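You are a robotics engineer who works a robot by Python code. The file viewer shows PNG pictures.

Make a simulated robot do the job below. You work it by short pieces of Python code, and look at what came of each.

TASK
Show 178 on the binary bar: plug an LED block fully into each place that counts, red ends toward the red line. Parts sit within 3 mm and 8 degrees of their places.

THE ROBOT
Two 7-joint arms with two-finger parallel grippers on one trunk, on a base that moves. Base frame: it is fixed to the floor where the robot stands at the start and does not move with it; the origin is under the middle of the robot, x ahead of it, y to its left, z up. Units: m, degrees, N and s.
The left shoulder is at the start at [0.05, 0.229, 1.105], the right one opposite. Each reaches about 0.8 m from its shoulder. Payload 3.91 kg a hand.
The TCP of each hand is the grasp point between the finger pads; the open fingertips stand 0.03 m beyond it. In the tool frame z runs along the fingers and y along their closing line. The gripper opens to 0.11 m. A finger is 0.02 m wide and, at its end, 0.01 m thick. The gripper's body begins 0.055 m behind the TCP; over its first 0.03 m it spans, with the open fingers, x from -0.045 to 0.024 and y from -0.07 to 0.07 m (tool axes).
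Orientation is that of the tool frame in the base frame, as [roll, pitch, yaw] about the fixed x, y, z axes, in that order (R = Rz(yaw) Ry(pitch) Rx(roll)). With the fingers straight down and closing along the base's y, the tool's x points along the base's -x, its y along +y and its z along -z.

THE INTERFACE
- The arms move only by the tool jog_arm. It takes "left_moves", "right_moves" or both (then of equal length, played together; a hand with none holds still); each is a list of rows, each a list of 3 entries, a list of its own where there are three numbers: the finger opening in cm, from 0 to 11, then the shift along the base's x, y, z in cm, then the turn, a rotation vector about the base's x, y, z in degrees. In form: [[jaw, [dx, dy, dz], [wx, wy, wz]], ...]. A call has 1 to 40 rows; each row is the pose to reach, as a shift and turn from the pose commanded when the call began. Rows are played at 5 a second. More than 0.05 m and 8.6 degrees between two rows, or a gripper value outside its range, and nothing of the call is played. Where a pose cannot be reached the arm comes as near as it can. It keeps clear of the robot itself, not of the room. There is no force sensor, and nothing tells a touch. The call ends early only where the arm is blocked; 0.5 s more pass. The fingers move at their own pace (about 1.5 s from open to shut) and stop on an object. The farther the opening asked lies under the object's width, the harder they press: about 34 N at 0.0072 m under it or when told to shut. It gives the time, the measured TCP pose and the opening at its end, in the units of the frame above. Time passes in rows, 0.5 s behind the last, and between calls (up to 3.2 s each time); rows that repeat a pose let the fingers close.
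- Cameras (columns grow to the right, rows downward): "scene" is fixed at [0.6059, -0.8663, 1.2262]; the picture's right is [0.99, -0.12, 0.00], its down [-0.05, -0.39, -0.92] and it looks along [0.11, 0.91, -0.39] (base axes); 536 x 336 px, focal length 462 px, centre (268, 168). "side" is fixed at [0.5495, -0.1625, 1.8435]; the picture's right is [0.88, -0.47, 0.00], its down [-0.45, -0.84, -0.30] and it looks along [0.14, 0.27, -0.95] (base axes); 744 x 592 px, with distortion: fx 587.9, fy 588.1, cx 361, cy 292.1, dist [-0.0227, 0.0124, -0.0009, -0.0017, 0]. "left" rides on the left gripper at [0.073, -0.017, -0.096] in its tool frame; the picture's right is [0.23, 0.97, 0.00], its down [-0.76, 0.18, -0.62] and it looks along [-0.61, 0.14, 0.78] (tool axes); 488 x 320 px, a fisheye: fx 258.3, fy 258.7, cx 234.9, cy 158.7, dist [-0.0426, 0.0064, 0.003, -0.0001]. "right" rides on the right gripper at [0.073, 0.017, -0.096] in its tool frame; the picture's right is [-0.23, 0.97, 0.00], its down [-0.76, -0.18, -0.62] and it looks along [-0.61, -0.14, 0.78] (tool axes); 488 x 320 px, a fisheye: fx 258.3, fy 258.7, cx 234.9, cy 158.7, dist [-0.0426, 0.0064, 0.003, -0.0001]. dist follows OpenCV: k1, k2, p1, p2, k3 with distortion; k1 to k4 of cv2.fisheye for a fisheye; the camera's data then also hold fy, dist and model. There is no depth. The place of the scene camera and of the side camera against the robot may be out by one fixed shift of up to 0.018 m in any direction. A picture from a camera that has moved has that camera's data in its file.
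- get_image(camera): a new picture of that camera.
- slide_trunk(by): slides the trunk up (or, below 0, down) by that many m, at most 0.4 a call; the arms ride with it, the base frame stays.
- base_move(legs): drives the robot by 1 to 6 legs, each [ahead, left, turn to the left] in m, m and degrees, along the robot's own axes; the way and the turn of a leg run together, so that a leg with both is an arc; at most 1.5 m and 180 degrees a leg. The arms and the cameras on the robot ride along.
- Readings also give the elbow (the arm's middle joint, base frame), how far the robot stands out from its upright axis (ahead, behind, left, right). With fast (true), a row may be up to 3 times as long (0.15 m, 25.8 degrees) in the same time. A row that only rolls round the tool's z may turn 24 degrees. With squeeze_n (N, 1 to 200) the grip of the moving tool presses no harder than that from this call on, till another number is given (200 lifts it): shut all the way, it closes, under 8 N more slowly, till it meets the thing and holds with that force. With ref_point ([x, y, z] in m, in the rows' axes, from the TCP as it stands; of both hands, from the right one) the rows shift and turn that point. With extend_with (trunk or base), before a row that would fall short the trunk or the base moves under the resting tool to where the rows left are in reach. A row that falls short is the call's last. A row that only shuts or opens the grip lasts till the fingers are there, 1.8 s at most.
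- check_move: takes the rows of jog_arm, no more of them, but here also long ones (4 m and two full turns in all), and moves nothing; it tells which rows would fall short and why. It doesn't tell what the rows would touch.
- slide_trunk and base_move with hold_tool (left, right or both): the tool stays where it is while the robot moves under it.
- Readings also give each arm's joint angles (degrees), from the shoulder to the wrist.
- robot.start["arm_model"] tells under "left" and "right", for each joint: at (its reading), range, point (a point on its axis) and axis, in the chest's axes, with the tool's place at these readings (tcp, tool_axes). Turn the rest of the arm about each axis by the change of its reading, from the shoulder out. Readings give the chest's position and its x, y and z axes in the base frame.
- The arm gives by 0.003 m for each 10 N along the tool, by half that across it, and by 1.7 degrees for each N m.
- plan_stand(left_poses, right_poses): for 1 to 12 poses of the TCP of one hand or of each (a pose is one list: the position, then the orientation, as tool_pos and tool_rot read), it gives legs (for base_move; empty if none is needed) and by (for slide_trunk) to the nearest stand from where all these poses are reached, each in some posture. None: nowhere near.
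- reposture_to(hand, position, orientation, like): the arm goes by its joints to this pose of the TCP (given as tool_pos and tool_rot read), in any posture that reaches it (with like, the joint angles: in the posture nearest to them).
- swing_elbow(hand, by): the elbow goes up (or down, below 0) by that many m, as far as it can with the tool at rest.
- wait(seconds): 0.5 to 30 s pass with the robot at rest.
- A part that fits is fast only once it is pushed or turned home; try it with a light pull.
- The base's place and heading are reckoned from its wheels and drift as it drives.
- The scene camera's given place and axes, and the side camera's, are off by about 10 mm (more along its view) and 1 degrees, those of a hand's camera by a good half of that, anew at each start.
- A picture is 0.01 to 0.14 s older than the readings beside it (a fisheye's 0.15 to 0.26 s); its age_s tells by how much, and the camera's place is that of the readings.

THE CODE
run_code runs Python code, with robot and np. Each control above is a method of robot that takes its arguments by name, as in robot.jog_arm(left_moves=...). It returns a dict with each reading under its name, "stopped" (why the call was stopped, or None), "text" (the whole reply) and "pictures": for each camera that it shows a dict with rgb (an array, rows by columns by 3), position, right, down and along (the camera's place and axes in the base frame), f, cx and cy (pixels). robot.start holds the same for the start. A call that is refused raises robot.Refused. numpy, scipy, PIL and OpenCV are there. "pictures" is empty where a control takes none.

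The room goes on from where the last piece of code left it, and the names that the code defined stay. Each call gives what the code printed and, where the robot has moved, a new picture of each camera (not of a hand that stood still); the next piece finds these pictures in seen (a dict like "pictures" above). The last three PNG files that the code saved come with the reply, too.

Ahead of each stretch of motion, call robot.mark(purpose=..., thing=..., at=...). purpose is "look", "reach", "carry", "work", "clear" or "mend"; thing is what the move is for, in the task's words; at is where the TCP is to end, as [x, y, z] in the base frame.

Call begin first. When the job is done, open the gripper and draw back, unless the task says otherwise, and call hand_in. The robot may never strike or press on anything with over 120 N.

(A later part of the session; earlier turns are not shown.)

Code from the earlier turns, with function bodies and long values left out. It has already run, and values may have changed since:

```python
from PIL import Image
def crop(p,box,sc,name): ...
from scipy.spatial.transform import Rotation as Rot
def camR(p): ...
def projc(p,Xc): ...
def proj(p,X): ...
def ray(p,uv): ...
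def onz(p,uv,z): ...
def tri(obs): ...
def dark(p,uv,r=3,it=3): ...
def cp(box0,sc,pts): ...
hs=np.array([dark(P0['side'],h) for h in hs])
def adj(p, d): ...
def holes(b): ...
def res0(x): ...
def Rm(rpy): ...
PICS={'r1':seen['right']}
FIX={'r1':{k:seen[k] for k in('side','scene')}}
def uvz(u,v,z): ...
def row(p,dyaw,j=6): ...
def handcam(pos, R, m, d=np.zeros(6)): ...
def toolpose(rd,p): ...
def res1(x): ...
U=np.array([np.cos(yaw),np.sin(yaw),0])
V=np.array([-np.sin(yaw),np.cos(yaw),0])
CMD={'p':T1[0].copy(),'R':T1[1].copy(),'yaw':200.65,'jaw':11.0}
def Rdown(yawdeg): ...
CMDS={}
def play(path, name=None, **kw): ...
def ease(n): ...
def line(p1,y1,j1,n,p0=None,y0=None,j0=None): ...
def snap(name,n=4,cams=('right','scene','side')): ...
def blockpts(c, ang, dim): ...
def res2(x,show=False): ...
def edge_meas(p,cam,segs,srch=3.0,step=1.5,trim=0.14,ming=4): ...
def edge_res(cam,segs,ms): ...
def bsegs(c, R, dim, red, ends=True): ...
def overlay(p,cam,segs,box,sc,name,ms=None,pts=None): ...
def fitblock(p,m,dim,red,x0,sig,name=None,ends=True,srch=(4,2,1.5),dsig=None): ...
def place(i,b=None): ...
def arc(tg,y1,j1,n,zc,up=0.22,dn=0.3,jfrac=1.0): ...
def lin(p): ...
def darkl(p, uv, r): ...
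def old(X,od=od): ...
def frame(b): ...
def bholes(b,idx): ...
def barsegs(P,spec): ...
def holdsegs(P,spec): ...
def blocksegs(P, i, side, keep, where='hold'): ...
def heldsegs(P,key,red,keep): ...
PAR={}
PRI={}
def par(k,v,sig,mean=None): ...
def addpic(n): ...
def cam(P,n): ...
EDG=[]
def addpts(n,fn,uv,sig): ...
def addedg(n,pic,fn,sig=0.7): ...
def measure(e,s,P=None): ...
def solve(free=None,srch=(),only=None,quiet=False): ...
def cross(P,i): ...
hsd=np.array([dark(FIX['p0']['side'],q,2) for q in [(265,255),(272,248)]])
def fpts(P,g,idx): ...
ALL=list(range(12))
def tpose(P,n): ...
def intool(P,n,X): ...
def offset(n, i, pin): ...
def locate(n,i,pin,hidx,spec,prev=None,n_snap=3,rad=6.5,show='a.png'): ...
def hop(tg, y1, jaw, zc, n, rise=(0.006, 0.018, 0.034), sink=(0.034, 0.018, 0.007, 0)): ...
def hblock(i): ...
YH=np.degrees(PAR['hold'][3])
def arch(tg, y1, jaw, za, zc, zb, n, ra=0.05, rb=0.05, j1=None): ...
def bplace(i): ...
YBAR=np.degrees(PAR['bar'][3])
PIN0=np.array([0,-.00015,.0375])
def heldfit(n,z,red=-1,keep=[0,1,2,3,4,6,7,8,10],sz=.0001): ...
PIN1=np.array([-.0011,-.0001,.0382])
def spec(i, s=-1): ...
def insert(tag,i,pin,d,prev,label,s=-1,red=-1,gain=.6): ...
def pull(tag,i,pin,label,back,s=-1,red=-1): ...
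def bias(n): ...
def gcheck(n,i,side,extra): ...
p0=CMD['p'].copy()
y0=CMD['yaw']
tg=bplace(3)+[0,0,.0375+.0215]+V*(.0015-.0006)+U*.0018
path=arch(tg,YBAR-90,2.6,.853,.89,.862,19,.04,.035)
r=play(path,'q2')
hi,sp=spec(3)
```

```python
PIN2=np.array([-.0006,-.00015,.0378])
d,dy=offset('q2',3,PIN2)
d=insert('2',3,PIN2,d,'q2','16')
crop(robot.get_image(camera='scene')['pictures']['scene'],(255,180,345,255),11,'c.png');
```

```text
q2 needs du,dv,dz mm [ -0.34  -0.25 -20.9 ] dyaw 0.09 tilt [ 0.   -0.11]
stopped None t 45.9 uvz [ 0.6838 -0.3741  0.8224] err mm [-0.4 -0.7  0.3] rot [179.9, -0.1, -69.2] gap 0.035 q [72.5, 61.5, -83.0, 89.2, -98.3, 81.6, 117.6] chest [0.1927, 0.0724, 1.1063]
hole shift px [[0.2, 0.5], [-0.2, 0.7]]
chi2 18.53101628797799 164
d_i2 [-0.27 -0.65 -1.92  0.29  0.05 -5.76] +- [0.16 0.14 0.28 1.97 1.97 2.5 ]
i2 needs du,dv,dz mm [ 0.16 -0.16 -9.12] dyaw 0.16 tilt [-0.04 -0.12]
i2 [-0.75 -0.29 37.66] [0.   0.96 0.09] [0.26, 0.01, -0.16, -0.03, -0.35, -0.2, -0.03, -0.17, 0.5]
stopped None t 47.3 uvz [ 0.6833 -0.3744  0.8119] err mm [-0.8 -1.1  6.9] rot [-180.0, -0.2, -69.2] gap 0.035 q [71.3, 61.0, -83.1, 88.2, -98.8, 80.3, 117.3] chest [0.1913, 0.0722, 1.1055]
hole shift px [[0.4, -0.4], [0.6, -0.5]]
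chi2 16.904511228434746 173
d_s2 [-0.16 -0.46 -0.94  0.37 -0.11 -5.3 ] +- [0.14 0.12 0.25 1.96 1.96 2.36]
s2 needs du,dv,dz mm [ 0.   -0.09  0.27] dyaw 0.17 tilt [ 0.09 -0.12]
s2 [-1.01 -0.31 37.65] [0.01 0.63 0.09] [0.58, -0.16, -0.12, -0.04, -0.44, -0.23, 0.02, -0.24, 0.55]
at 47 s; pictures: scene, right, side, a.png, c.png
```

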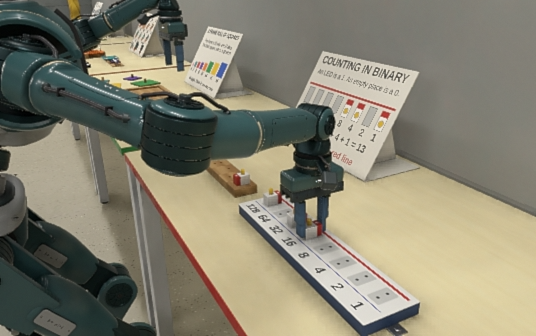

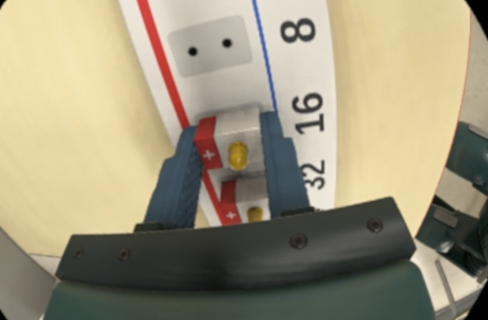

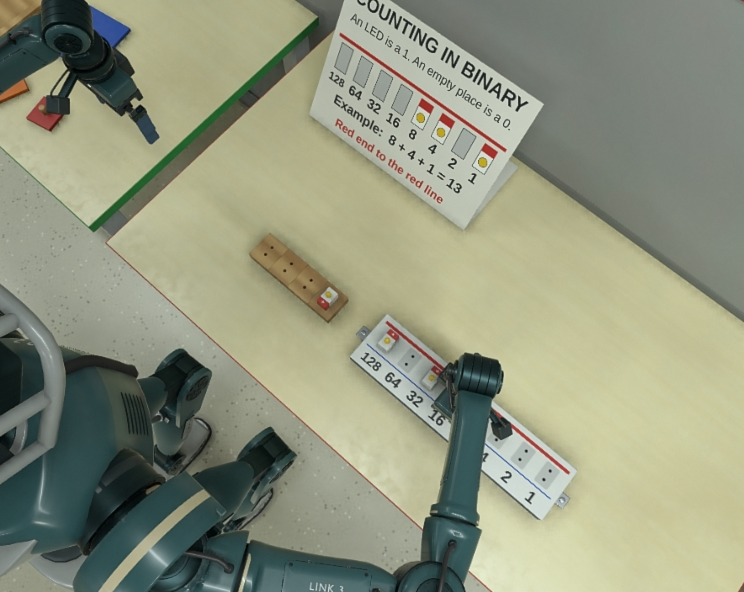

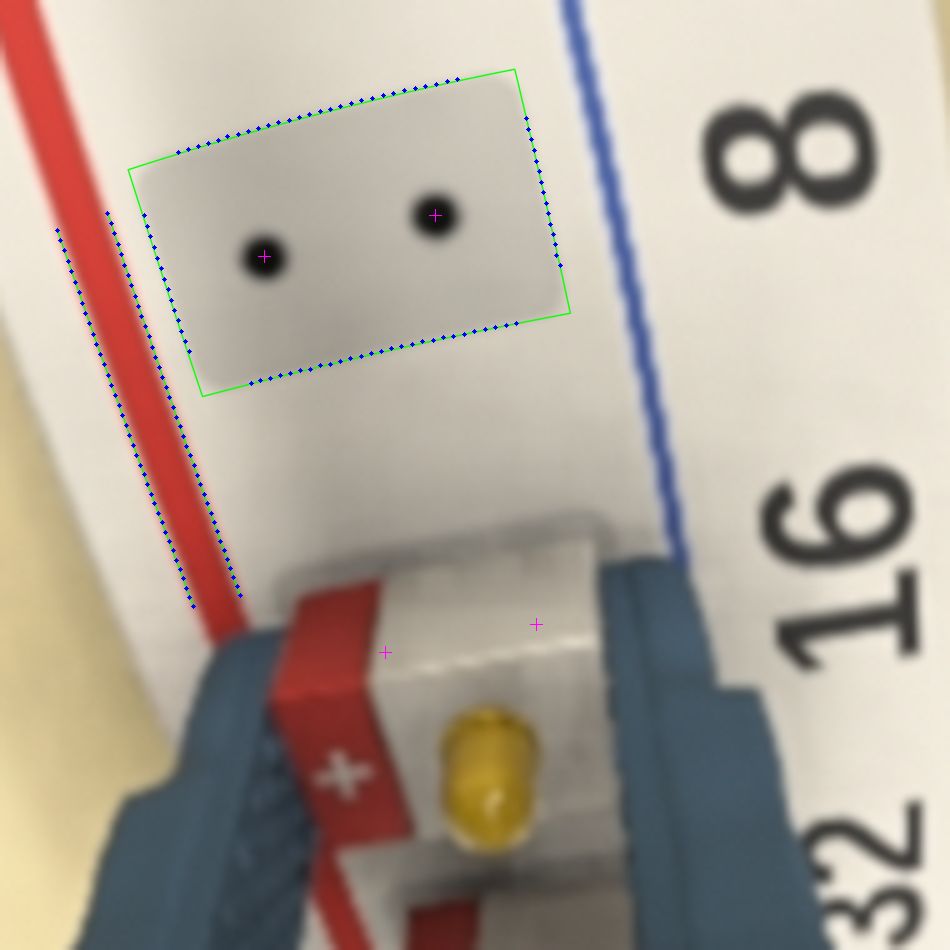

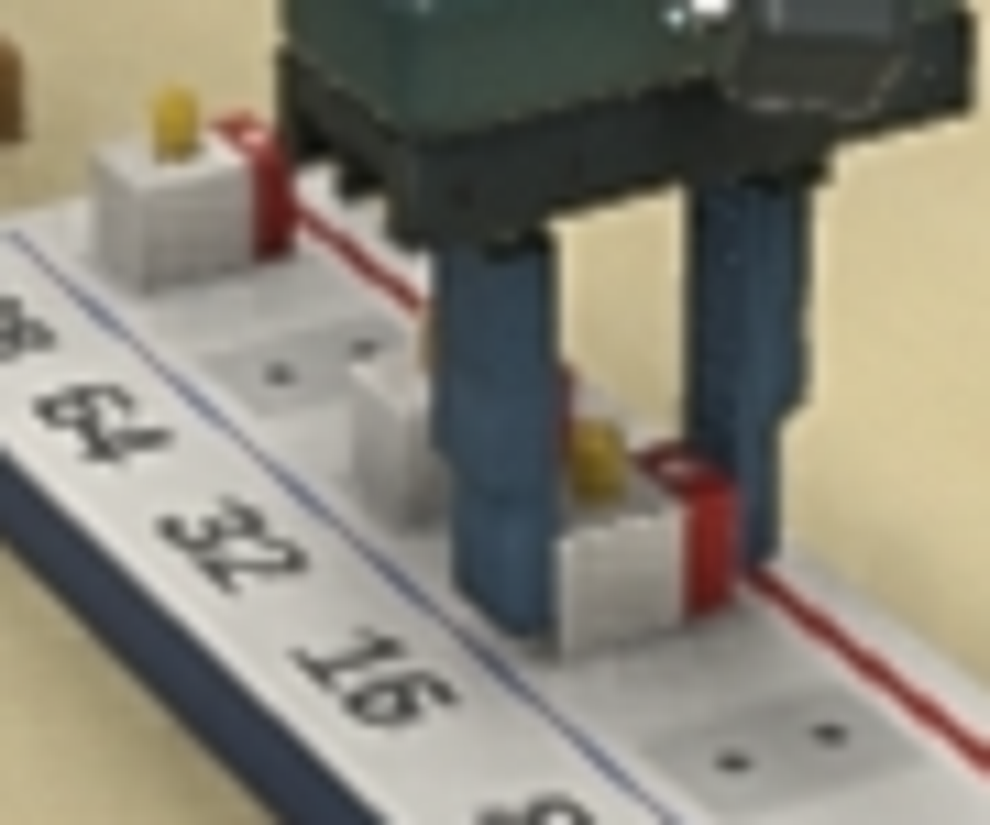

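```python
d=pull('2',3,PIN2,'16',.0077+.004)
print(bias('t2'))
assert d[2]>-.0003
robot.mark(purpose='clear',thing='LED block in place 16',at=[float(a) for a in CMD['p']])
r=play([(5.2,CMD['p'].copy(),CMD['yaw'])])
tg=hblock(3)+V*.0009+U*.0005; tg[2]=.8085
robot.mark(purpose='reach',thing='fourth LED block',at=[float(a) for a in tg])
r=play(arch(tg,YH-90,5.2,.845,.875,.848,17,.035,.04),'g3')
gcheck('g3',3,-1,lambda P:holdsegs(P,[('-u',-.179,-.169),('+u',-.179,-.164),('+u',-.124,-.07)]))
```

```text
stopped None t 48.1 uvz [ 0.6834 -0.3745  0.8119] err mm [-0.7 -1.1 -4.8] rot [179.9, -0.1, -69.2] gap 0.035 q [71.4, 61.3, -83.0, 88.7, -98.8, 80.6, 117.5] chest [0.1922, 0.0729, 1.106]
cmd z 0.8167091342764873
hole shift px [[-0.0, 0.8], [-0.0, 0.7]]
chi2 16.963505537750606 174
d_t2 [-0.16 -0.74 -0.83  0.29 -0.15 -4.89] +- [0.14 0.12 0.25 1.96 1.96 2.36]
t2 needs du,dv,dz mm [ 0.   -0.1   0.25] dyaw 0.15 tilt [-0.04 -0.13]
t2 [-1.07 -0.34 37.66] [-0.    0.63  0.21] [0.62, -0.2, -0.16, -0.03, -0.3, -0.26, 0.02, -0.23, 0.57]
[-1.7872 -1.0904 -5.6305]
stopped None t 49.2 uvz [ 0.6849 -0.3756  0.8154] err mm [ 1.1 -1.6 -1.3] rot [179.9, -0.1, -69.2] gap 0.0519 q [71.7, 61.3, -82.9, 88.7, -98.7, 81.0, 117.4] chest [0.1917, 0.073, 1.1064]
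max step 0.0395 0.0
stopped None t 53.0 uvz [ 0.6713 -0.0774  0.8073] err mm [-0.6 -0.5 -1.2] rot [179.8, -0.1, -69.2] gap 0.0519 q [73.5, 24.8, -87.5, 90.8, -105.0, 86.0, 156.1] chest [0.1917, 0.073, 1.1059]
chi2 53.272619969898216 142
d_g3 [ 0.69  0.41  0.95  2.01 -2.24 -5.92] +- [0.08 0.23 0.35 1.88 1.85 2.31]
holes in tool [[  0.4239   8.9329  36.9667]
 [  0.2544 -10.0664  36.9832]]
at 53 s; pictures: scene, right, side, a.png
```

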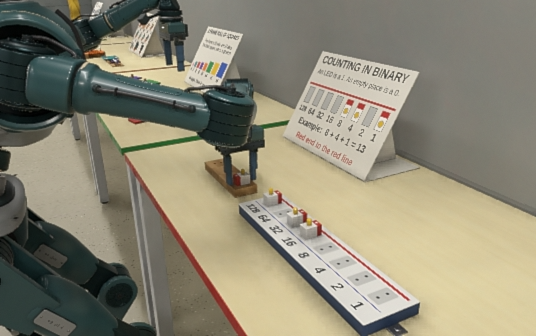

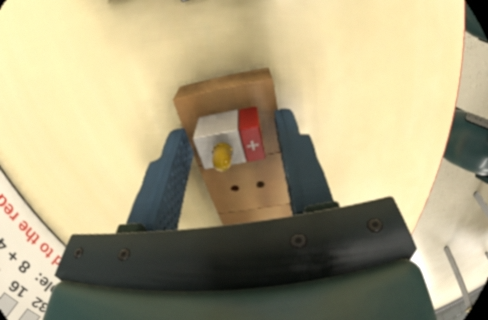

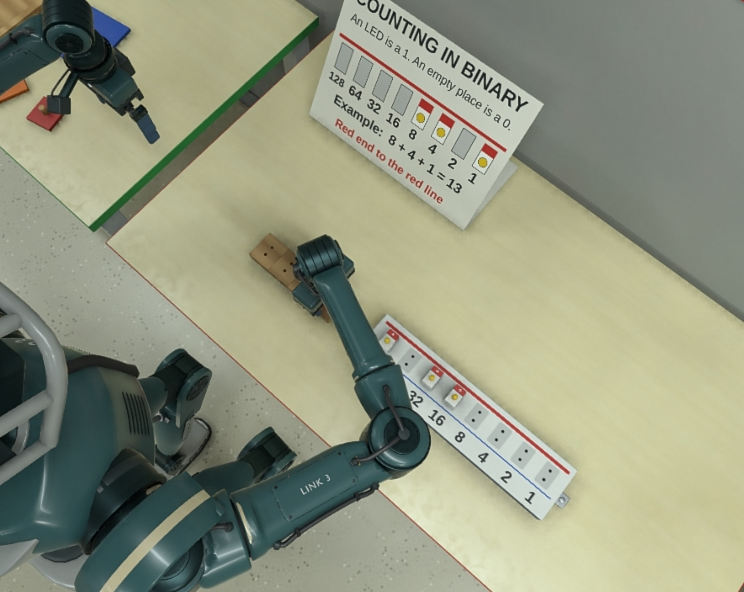

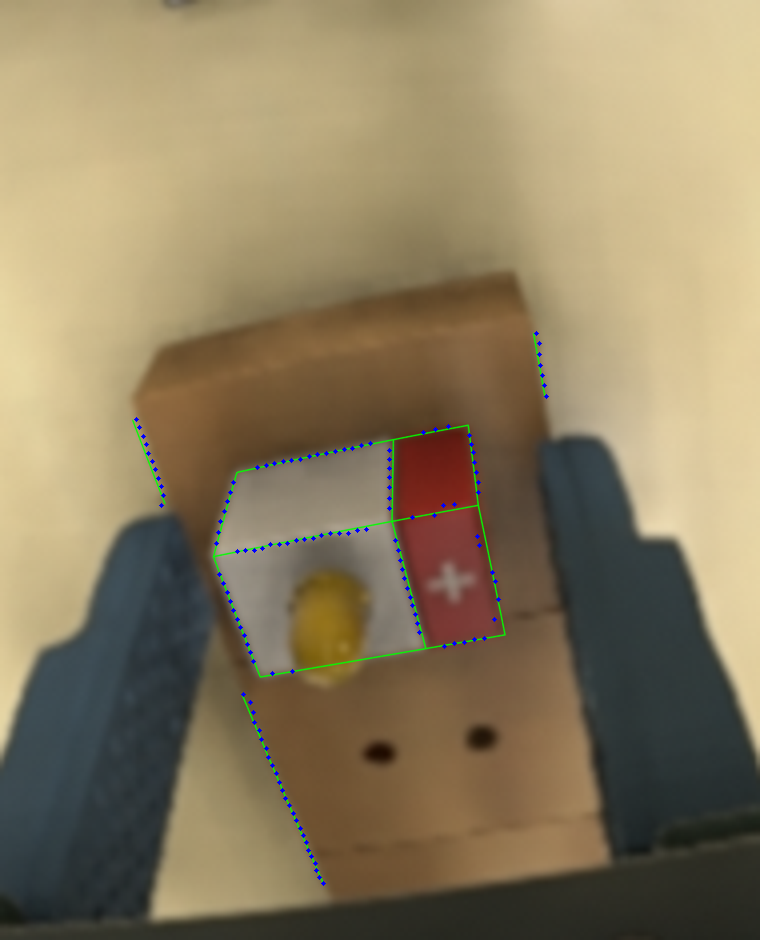

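```python
p0=CMD['p'].copy(); y0=CMD['yaw']
tg=bplace(6)+[0,0,.0373+.023]+V*.0008+U*.0015
def arch2(tg,y1,jaw,n):
    # as arch, but with the turn spread over all rows in which the pins are out of the holder
    path=arch(tg,y1,jaw,.845,.89,.862,n,.04,.035); y0=CMD['yaw']
    k0=next(k for k,q in enumerate(path) if q[1][2]>CMD['p'][2]+.03); k1=n-2
    f=np.clip((np.arange(n)-k0+1)/(k1-k0+1),0,1); f=.85*f+.15*(1-np.cos(np.pi*f))/2
    out=[(j,p,y0+(y1-y0)*f[k]) for k,(j,p,y) in enumerate(path)]
    return out
path=arch2(tg,YBAR+90,2.6,31)
print(np.abs(np.diff([y0]+[q[2] for q in path])).max())
for j,p,y in path: print(round(p@U,4),round(p@V,4),round(p[2],4),round(y,1))
rows=[[2.6,[float(a) for a in (p-p0)*100],[float(a) for a in Rot.from_euler('z',y-y0,degrees=True).as_rotvec(degrees=True)]] for j,p,y in path]
print(robot.check_move(right_moves=rows)['text'])
```

```text
max step 0.0298 9.3
7.498276792510481
0.6721 -0.0771 0.8119 -68.9
0.6721 -0.0771 0.8169 -68.9
0.6721 -0.0771 0.8234 -68.9
0.6721 -0.0771 0.8316 -68.9
0.6721 -0.0771 0.8412 -63.0
0.6721 -0.0776 0.8522 -56.8
0.6722 -0.081 0.8644 -50.4
0.6724 -0.089 0.877 -43.9
0.6728 -0.1047 0.8878 -37.2
0.6734 -0.1292 0.89 -30.3
0.6741 -0.1557 0.89 -23.3
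0.6749 -0.1834 0.89 -16.1
0.6756 -0.212 0.89 -8.9
0.6764 -0.2412 0.89 -1.5
0.6772 -0.2708 0.89 5.9
0.6779 -0.3006 0.89 13.4
0.6787 -0.3302 0.89 20.9
0.6795 -0.3595 0.89 28.4
0.6802 -0.388 0.89 35.9
0.681 -0.4157 0.89 43.3
0.6817 -0.4422 0.89 50.7
0.6823 -0.4674 0.89 57.9
0.6829 -0.491 0.89 65.1
0.6835 -0.5115 0.8865 72.1
0.6838 -0.524 0.877 79.0
0.6839 -0.5291 0.8665 85.7
0.6839 -0.5295 0.8569 92.2
0.6839 -0.5295 0.8488 98.6
0.6839 -0.5295 0.8422 104.8
0.6839 -0.5295 0.8372 110.7
0.6839 -0.5295 0.8338 110.7
every row is in reach
at 53 s; pictures: scene, side
```

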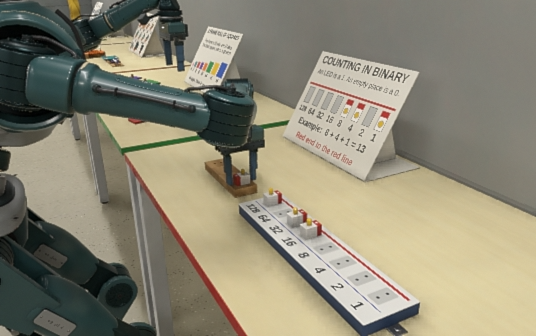

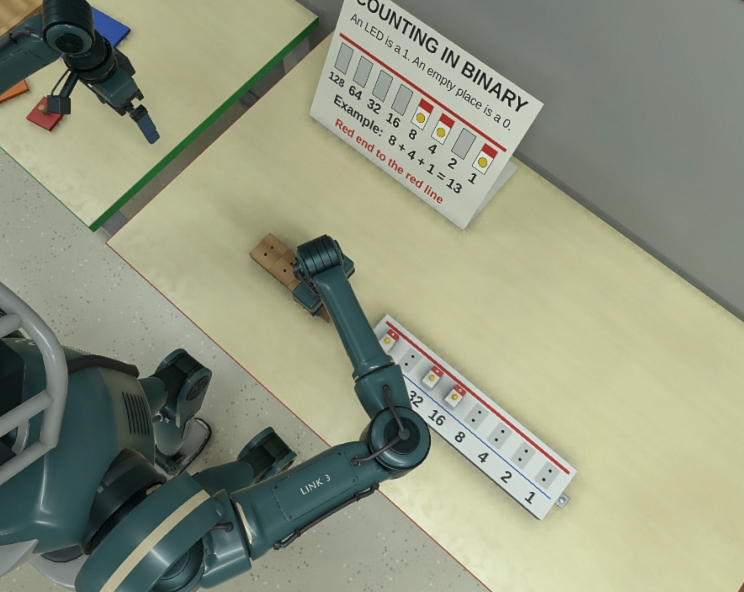

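```python
robot.mark(purpose='reach',thing='fourth LED block',at=[float(a) for a in p0])
r=play([(2.6,p0,y0),(2.6,p0,y0)],'c3')
assert abs(r['right_finger_gap']-.0348)<.002
robot.mark(purpose='carry',thing='LED block to place 2',at=[float(a) for a in tg])
r=play(path,'q3')
hi,sp=spec(6,1); d,dy=locate('q3',6,PIN0,hi,sp+[('+v',6)])
for n in('c3','q3'): heldfit(n,.0373,1); heldfit(n,.0373,1,sz=.003)
crop(FIX['q3']['scene'],(335,230,405,300),12,'c.png');
```

```text
stopped None t 54.0 uvz [ 0.6722 -0.0783  0.8079] err mm [ 0.6 -1.1 -0.6] rot [179.9, -0.1, -69.1] gap 0.0346 q [73.6, 24.8, -87.4, 90.9, -105.0, 86.1, 156.1] chest [0.1917, 0.073, 1.1059]
stopped None t 60.7 uvz [ 0.6839 -0.5303  0.8341] err mm [ 0.3 -0.7  0.3] rot [179.8, 0.2, 110.5] gap 0.0346 q [75.3, 67.5, -84.6, 67.5, -92.3, 80.2, -89.8] chest [0.1927, 0.0727, 1.1065]
hole shift px [[2.4, -0.4], [3.2, -0.7]]
chi2 19.786872947178345 180
d_q3 [-2.02 -0.94 -1.46 -0.92  0.05 -4.25] +- [0.16 0.13 0.27 1.95 1.97 2.44]
q3 needs du,dv,dz mm [  1.02   0.73 -21.41] dyaw 0.48 tilt [ 0.21 -0.17]
c3 [ 0.22 -0.02 37.24] [-0.03  0.64  0.2 ] [-0.35, -0.03, 0.19, 0.02, 0.3, 0.08, 0.04, 0.23, -0.2]
c3 [ 0.76  0.17 36.12] [-0.03  0.39  0.04] [-0.29, -0.02, 0.28, 0.01, -0.05, 0.04, -0.03, 0.0, 0.04]
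q3 [ 0.42 -0.23 37.23] [-0.08  0.65  0.15] [-0.33, 0.02, -0.24, 0.12, 0.38, 0.22, -0.21, 0.37, -0.13]
q3 [ 1.11 -0.03 35.86] [-0.06  0.4   0.03] [-0.24, -0.0, -0.17, 0.1, -0.04, 0.19, -0.25, 0.12, 0.05]
at 61 s; pictures: scene, right, side, a.png, c.png
```

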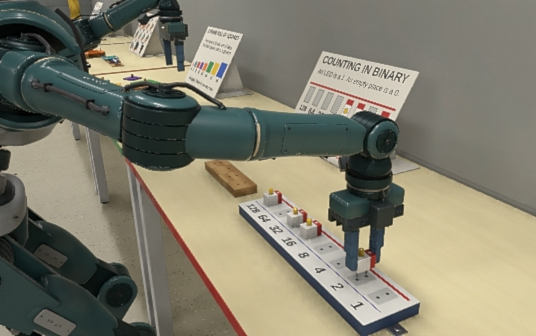

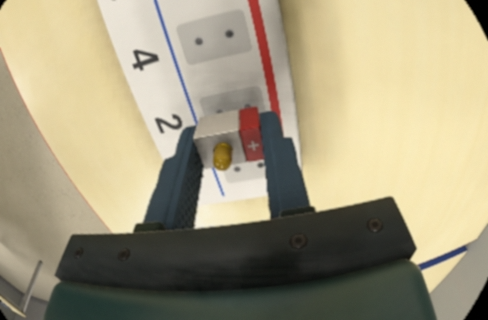

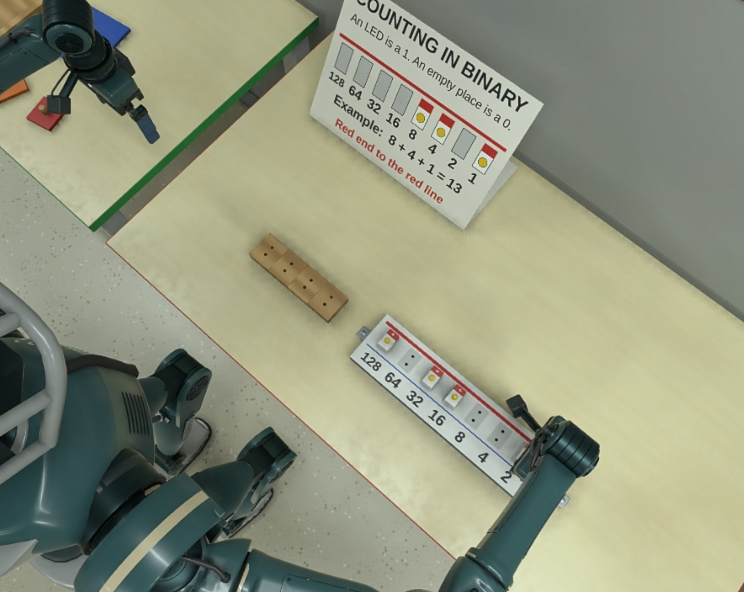

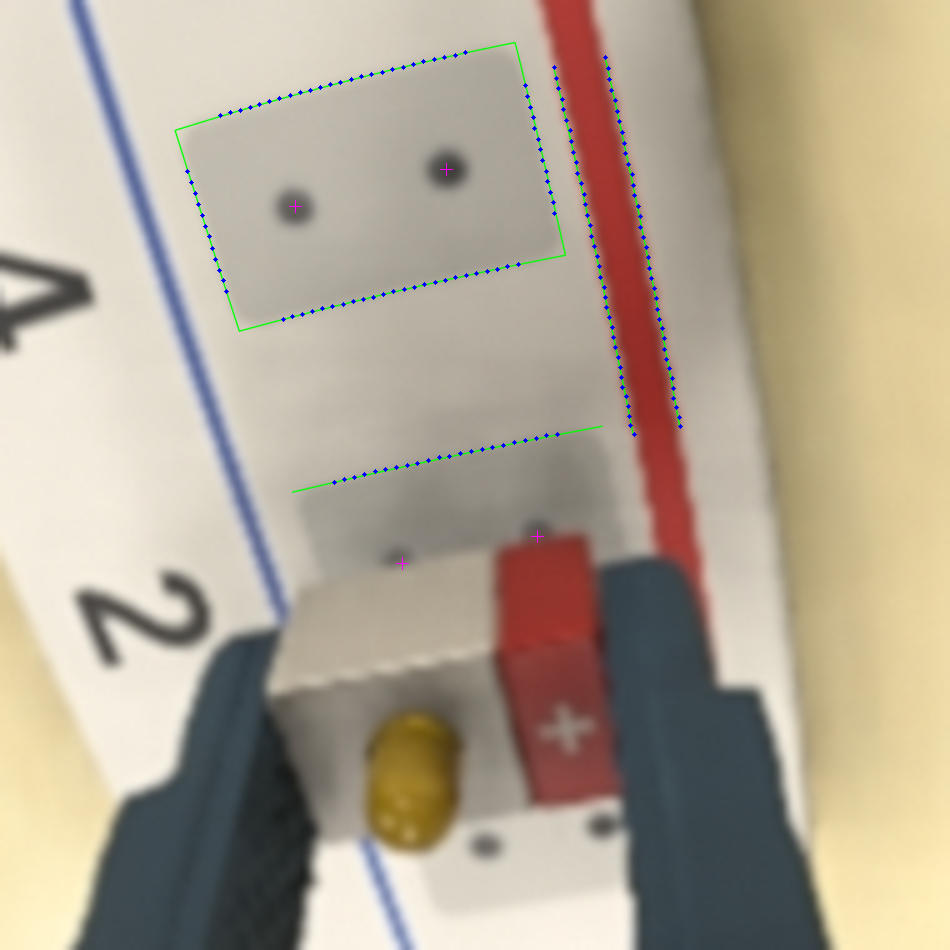

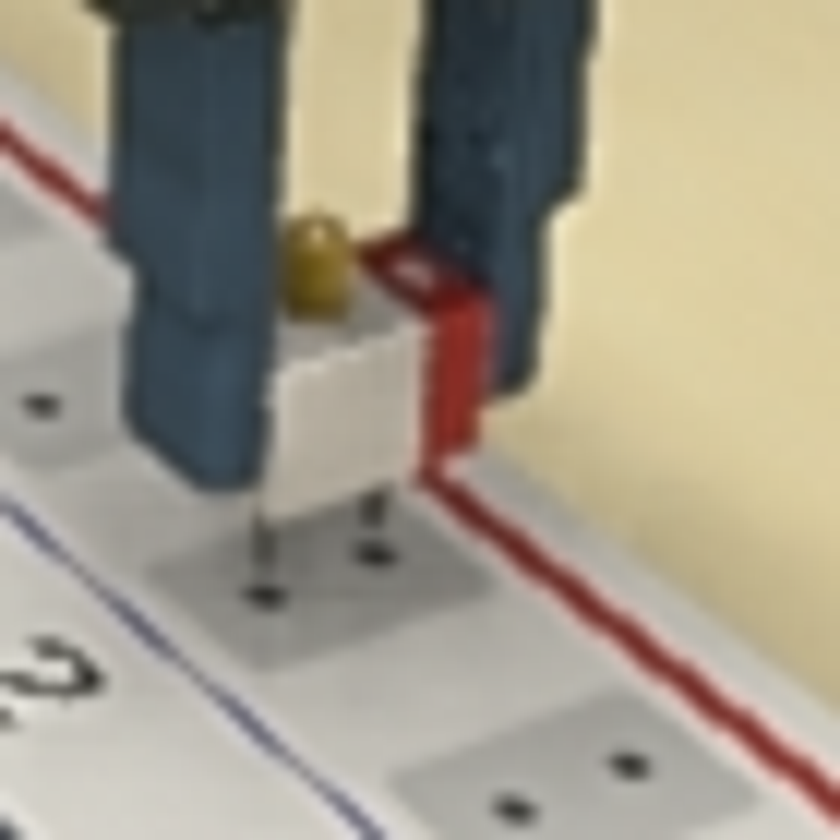

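```python
PIN3=np.array([.00045,-.00015,.0373])
d,dy=offset('q3',6,PIN3)
d=insert('3',6,PIN3,d,'q3','2',s=1,red=1,gain=.9)
crop(robot.get_image(camera='scene')['pictures']['scene'],(335,230,405,300),12,'c.png');
```

```text
q3 needs du,dv,dz mm [  1.02   0.28 -21.6 ] dyaw 0.48 tilt [ 0.21 -0.17]
stopped None t 61.8 uvz [ 0.6836 -0.5294  0.8221] err mm [-1.1 -0.6 -0.6] rot [179.8, 0.2, 110.9] gap 0.0346 q [74.1, 66.7, -84.7, 66.5, -92.2, 78.8, -90.6] chest [0.1926, 0.0727, 1.1065]
hole shift px [[-1.5, 0.8], [-1.7, 0.7]]
chi2 10.023963707274127 165
d_i3 [-0.98 -0.04  0.46  0.01  0.05 -4.21] +- [0.14 0.12 0.29 1.98 1.97 2.35]
i3 needs du,dv,dz mm [ -0.17  -0.12 -11.92] dyaw 0.05 tilt [ 0.25 -0.1 ]
i3 [ 0.32 -0.27 37.24] [-0.05  0.53  0.08] [-0.37, -0.06, -0.2, 0.12, 0.41, 0.26, -0.14, 0.15, -0.09]
stopped None t 63.2 uvz [ 0.6842 -0.5301  0.8121] err mm [-0.2 -0.9  9.3] rot [179.8, -0.1, 110.9] gap 0.0346 q [72.7, 65.9, -84.7, 64.9, -91.8, 77.4, -91.3] chest [0.1908, 0.0734, 1.1074]
hole shift px [[0.7, 0.2], [1.6, 0.1]]
chi2 17.633101215142073 178
d_s3 [-1.67 -0.35 -0.93 -0.16 -0.13 -3.78] +- [0.12 0.09 0.25 1.98 1.97 2.15]
s3 needs du,dv,dz mm [-0.01 -0.15 -0.2 ] dyaw 0.06 tilt [0.13 0.16]
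s3 [ 0.13 -0.27 37.23] [-0.03  0.33  0.04] [-0.69, 0.1, 0.21, 0.06, 0.25, 0.2, -0.1, 0.2, -0.2]
at 63 s; pictures: scene, right, side, a.png, c.png
```

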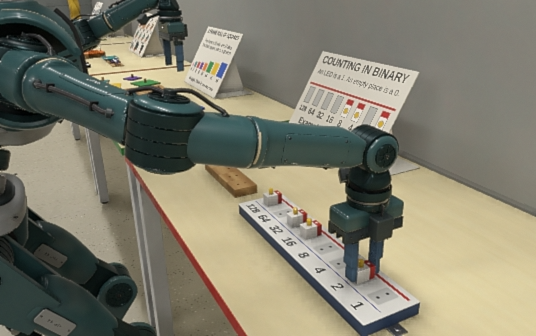

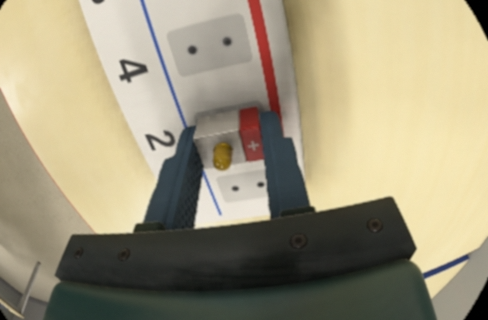

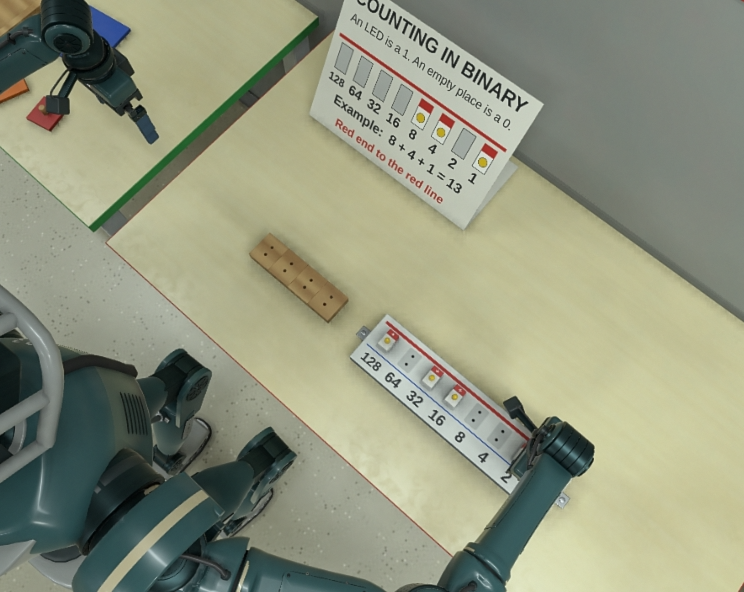

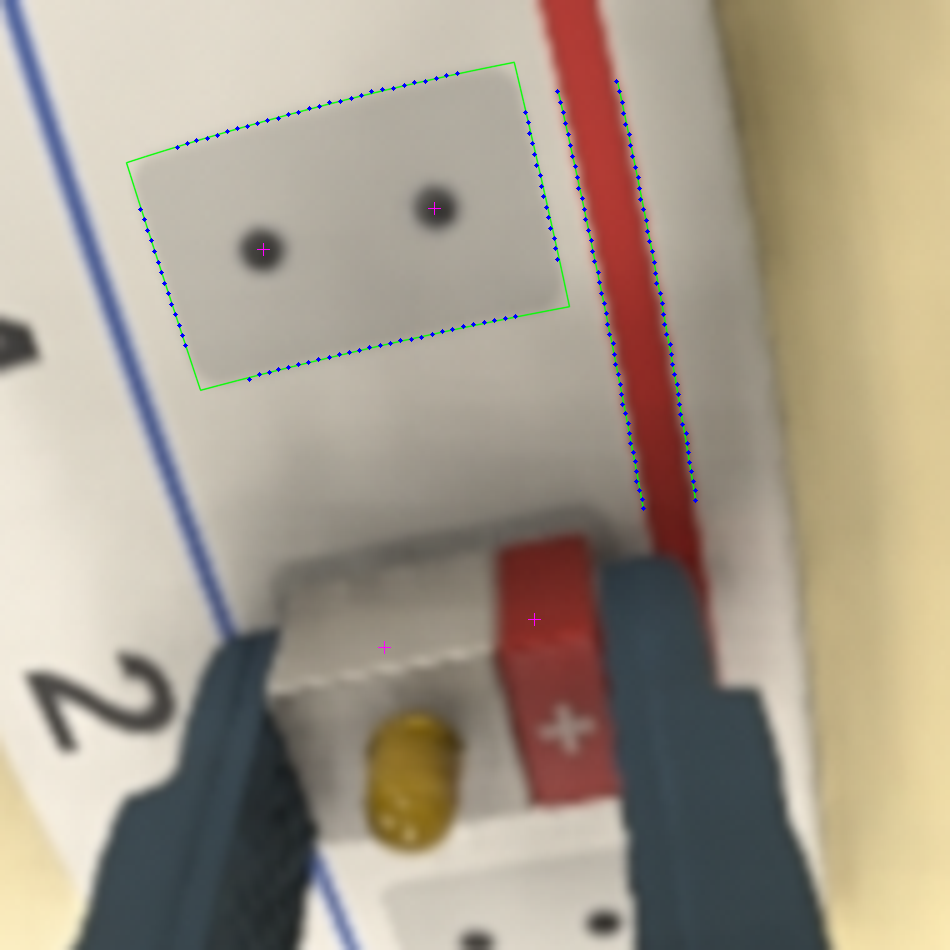

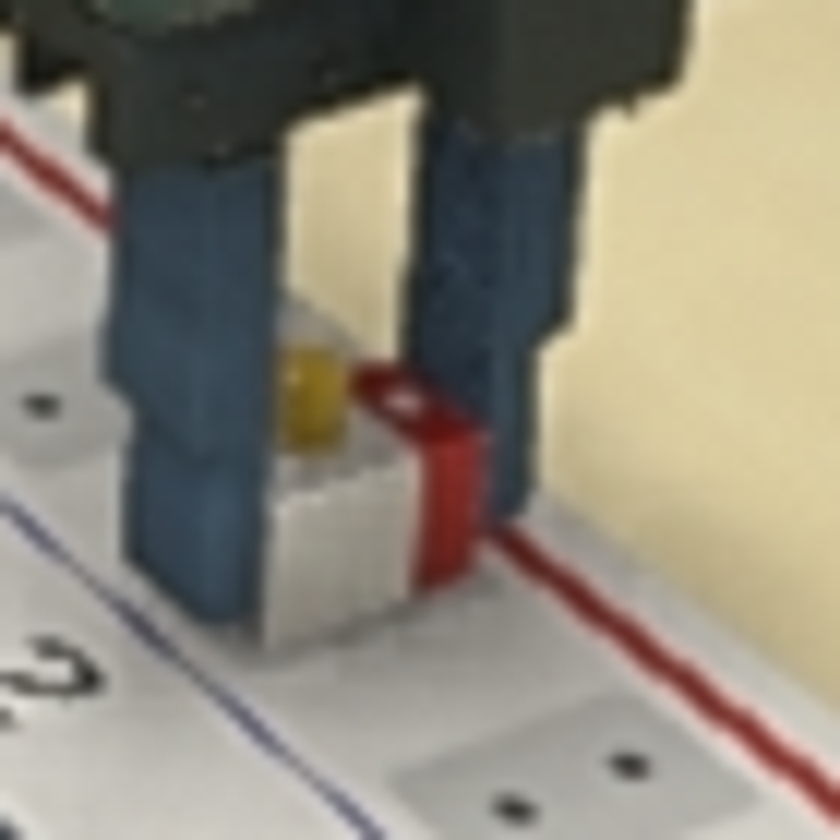

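```python
d=pull('3',6,PIN3,'2',.0082+.004,s=1,red=1); print(bias('t3'))
# seated height of each block: red-end and boundary edges in the hand pictures taken while it was pressed
for n,i,red in(('s0b',0,-1),('t0',0,-1),('s1',2,-1),('s2',3,-1),('s3',6,1)):
    x=heldfit(n,.0365,red,keep=[2,3,4,6,7,8,10],sz=.003); h=intool(PAR,n,bholes(PAR['bar'],[2*i,2*i+1])).mean(0); print('   bar minus block (tool mm)',((h-x[:3])*1000).round(2))
Image.fromarray(np.hstack([np.array(crop(PICS[n],(185,90,275,175),5,'b.png')) for n in('t0','t1','t2','t3')])).save('b.png')
```

```text
stopped None t 64.0 uvz [ 0.6842 -0.5301  0.8121] err mm [-0.2 -0.9 -2.9] rot [179.9, -0.1, 110.9] gap 0.0346 q [72.9, 66.3, -84.7, 65.9, -92.1, 77.7, -90.8] chest [0.1929, 0.0725, 1.1061]
cmd z 0.8150071137601526
hole shift px [[-0.3, 0.1], [0.2, -0.0]]
chi2 18.219922967010923 178
d_t3 [-1.6  -0.33 -0.94 -0.11 -0.2  -3.77] +- [0.12 0.09 0.25 1.98 1.97 2.15]
t3 needs du,dv,dz mm [ 0.   -0.16 -0.16] dyaw 0.05 tilt [0.07 0.11]
t3 [ 0.19 -0.28 37.24] [-0.03  0.41  0.04] [-0.62, 0.04, -0.06, 0.07, 0.31, 0.26, -0.09, 0.08, -0.15]
[-2.2375 -1.3224 -4.0205]
s0b [ 0.47  0.04 35.72] [-0.01  0.35 -0.  ] [-0.34, -0.06, 0.18, -0.2, 0.14, -0.17, 0.12]
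   bar minus block (tool mm) [-0.48 -0.27  1.77]
t0 [ 0.37 -0.02 35.84] [-0.01  0.33  0.05] [-0.12, -0.07, 0.14, -0.21, 0.15, -0.17, 0.07]
   bar minus block (tool mm) [-0.38 -0.21  1.65]
s1 [-0.72  0.01 36.53] [-0.01  0.2   0.04] [-0.11, -0.05, 0.12, -0.27, 0.09, 0.04, 0.17]
   bar minus block (tool mm) [-0.17 -0.17  1.38]
s2 [-0.33  0.01 36.18] [ 0.    0.24 -0.03] [-0.07, -0.06, 0.11, -0.21, 0.11, -0.05, 0.11]
   bar minus block (tool mm) [-0.18 -0.17  1.35]
s3 [ 0.43 -0.17 36.42] [-0.03  0.03  0.06] [0.19, 0.02, -0.12, 0.15, -0.09, 0.03, -0.03]
   bar minus block (tool mm) [-0.13  0.    1.07]
at 64 s; pictures: scene, side, b.png
```

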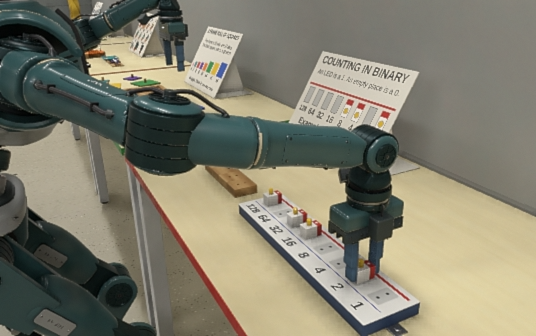

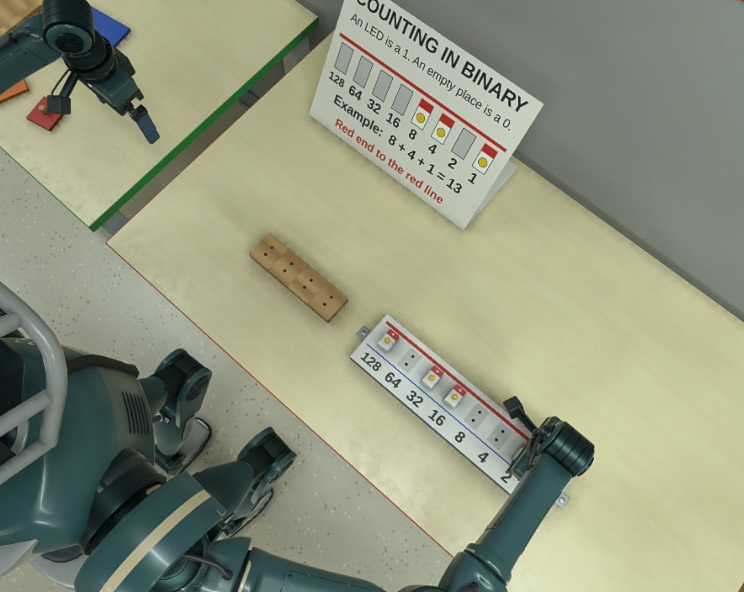

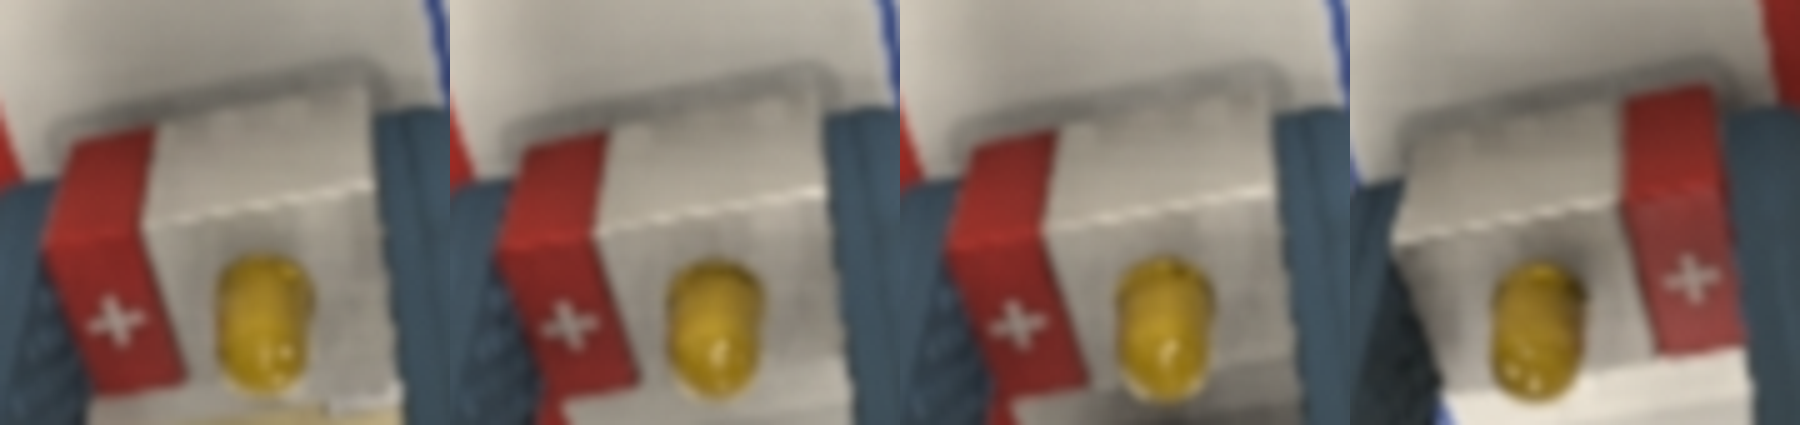

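```python
p0=CMD['p'].copy(); y0=CMD['yaw']; tg=p0+[0,0,.17]-U*.11-V*.02
robot.mark(purpose='clear',thing='LED block in place 2',at=[float(a) for a in tg])
r=play([(5.4,p0,y0)])
path=[]
for s in ease(9):
    k=np.clip((s-.25)/.75,0,1); k=k*k*(3-2*k)*.5+.5*k*k
    p=p0+(tg-p0)*[k,k,s]; path.append((5.4+2.6*s,p,y0))
r=play(path,'end')
```

```text
stopped None t 64.8 uvz [ 0.683  -0.5309  0.8147] err mm [-1.1 -2.1 -0.3] rot [179.9, -0.1, 110.9] gap 0.0539 q [73.1, 66.4, -84.6, 65.8, -92.0, 77.9, -90.9] chest [0.1918, 0.073, 1.1076]
stopped None t 67.0 uvz [ 0.575  -0.5503  0.985 ] err mm [ 0.5 -0.8 -0. ] rot [179.9, -0.2, 110.9] gap 0.0803 q [86.5, 88.8, -74.4, 90.7, -89.9, 102.0, -88.3] chest [0.1918, 0.073, 1.1076]
at 67 s; pictures: scene, right, side
```

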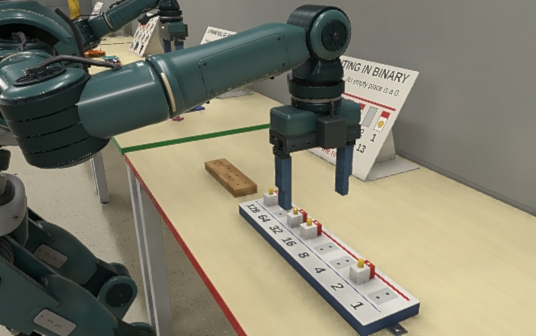

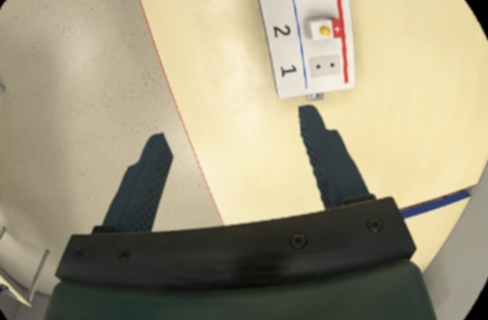

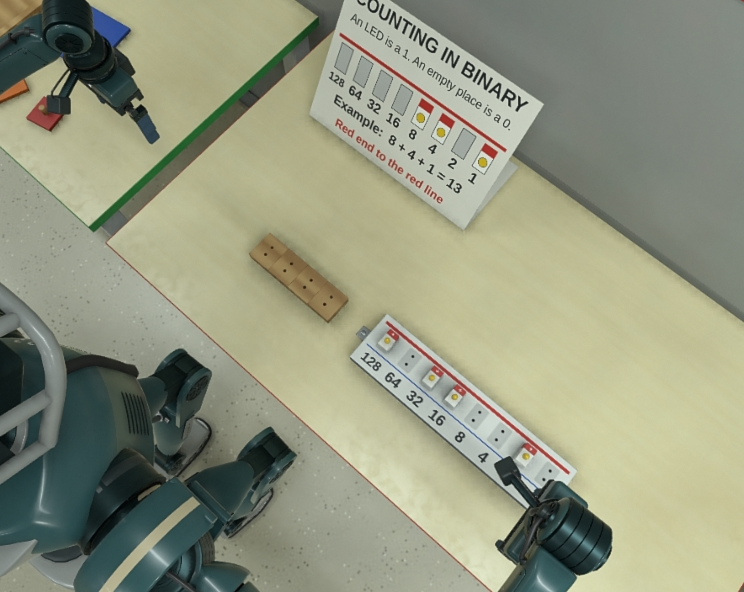

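```python
o,rr=snap('end',3)
def ideal(i):
    f=frame(PAR['bar']); v=-.052*i; L,W,H=.018,.011,.0238
    c=[old(f(a*L,v+b*W,h*H),PAR['od']) for h in(0,1) for a,b in((-1,-1),(1,-1),(1,1),(-1,1))]
    return [(c[4+k],c[4+(k+1)%4]) for k in range(4)]+[(c[0],c[1]),(c[0],c[3]),(c[0],c[4]),(c[1],c[5]),(c[3],c[7])]
sg=sum([ideal(i) for i in(0,2,3,6)],[])
overlay(o['scene'],cam(PAR,'scene'),sg,(235,175,425,320),7,'a.png'); overlay(o['side'],cam(PAR,'side'),sum([ideal(i)[:4] for i in(0,2,3,6)],[]),(340,300,590,530),5,'b.png')
crop(o['scene'],(195,140,425,336),5.5,'c.png')
print('holder hole now/before',dark(o['side'],hsd[0],2),hsd[0]); print('bar hole now/before',dark(o['side'],hs[2],3),hs[2]); print(128+32+16+2)
```

```text
holder hole now/before [265.0706 253.9845] [265.0552 253.9973]
bar hole now/before [405.8716 363.8004] [405.8644 363.8073]
178
at 67 s; pictures: a.png, b.png, c.png
```

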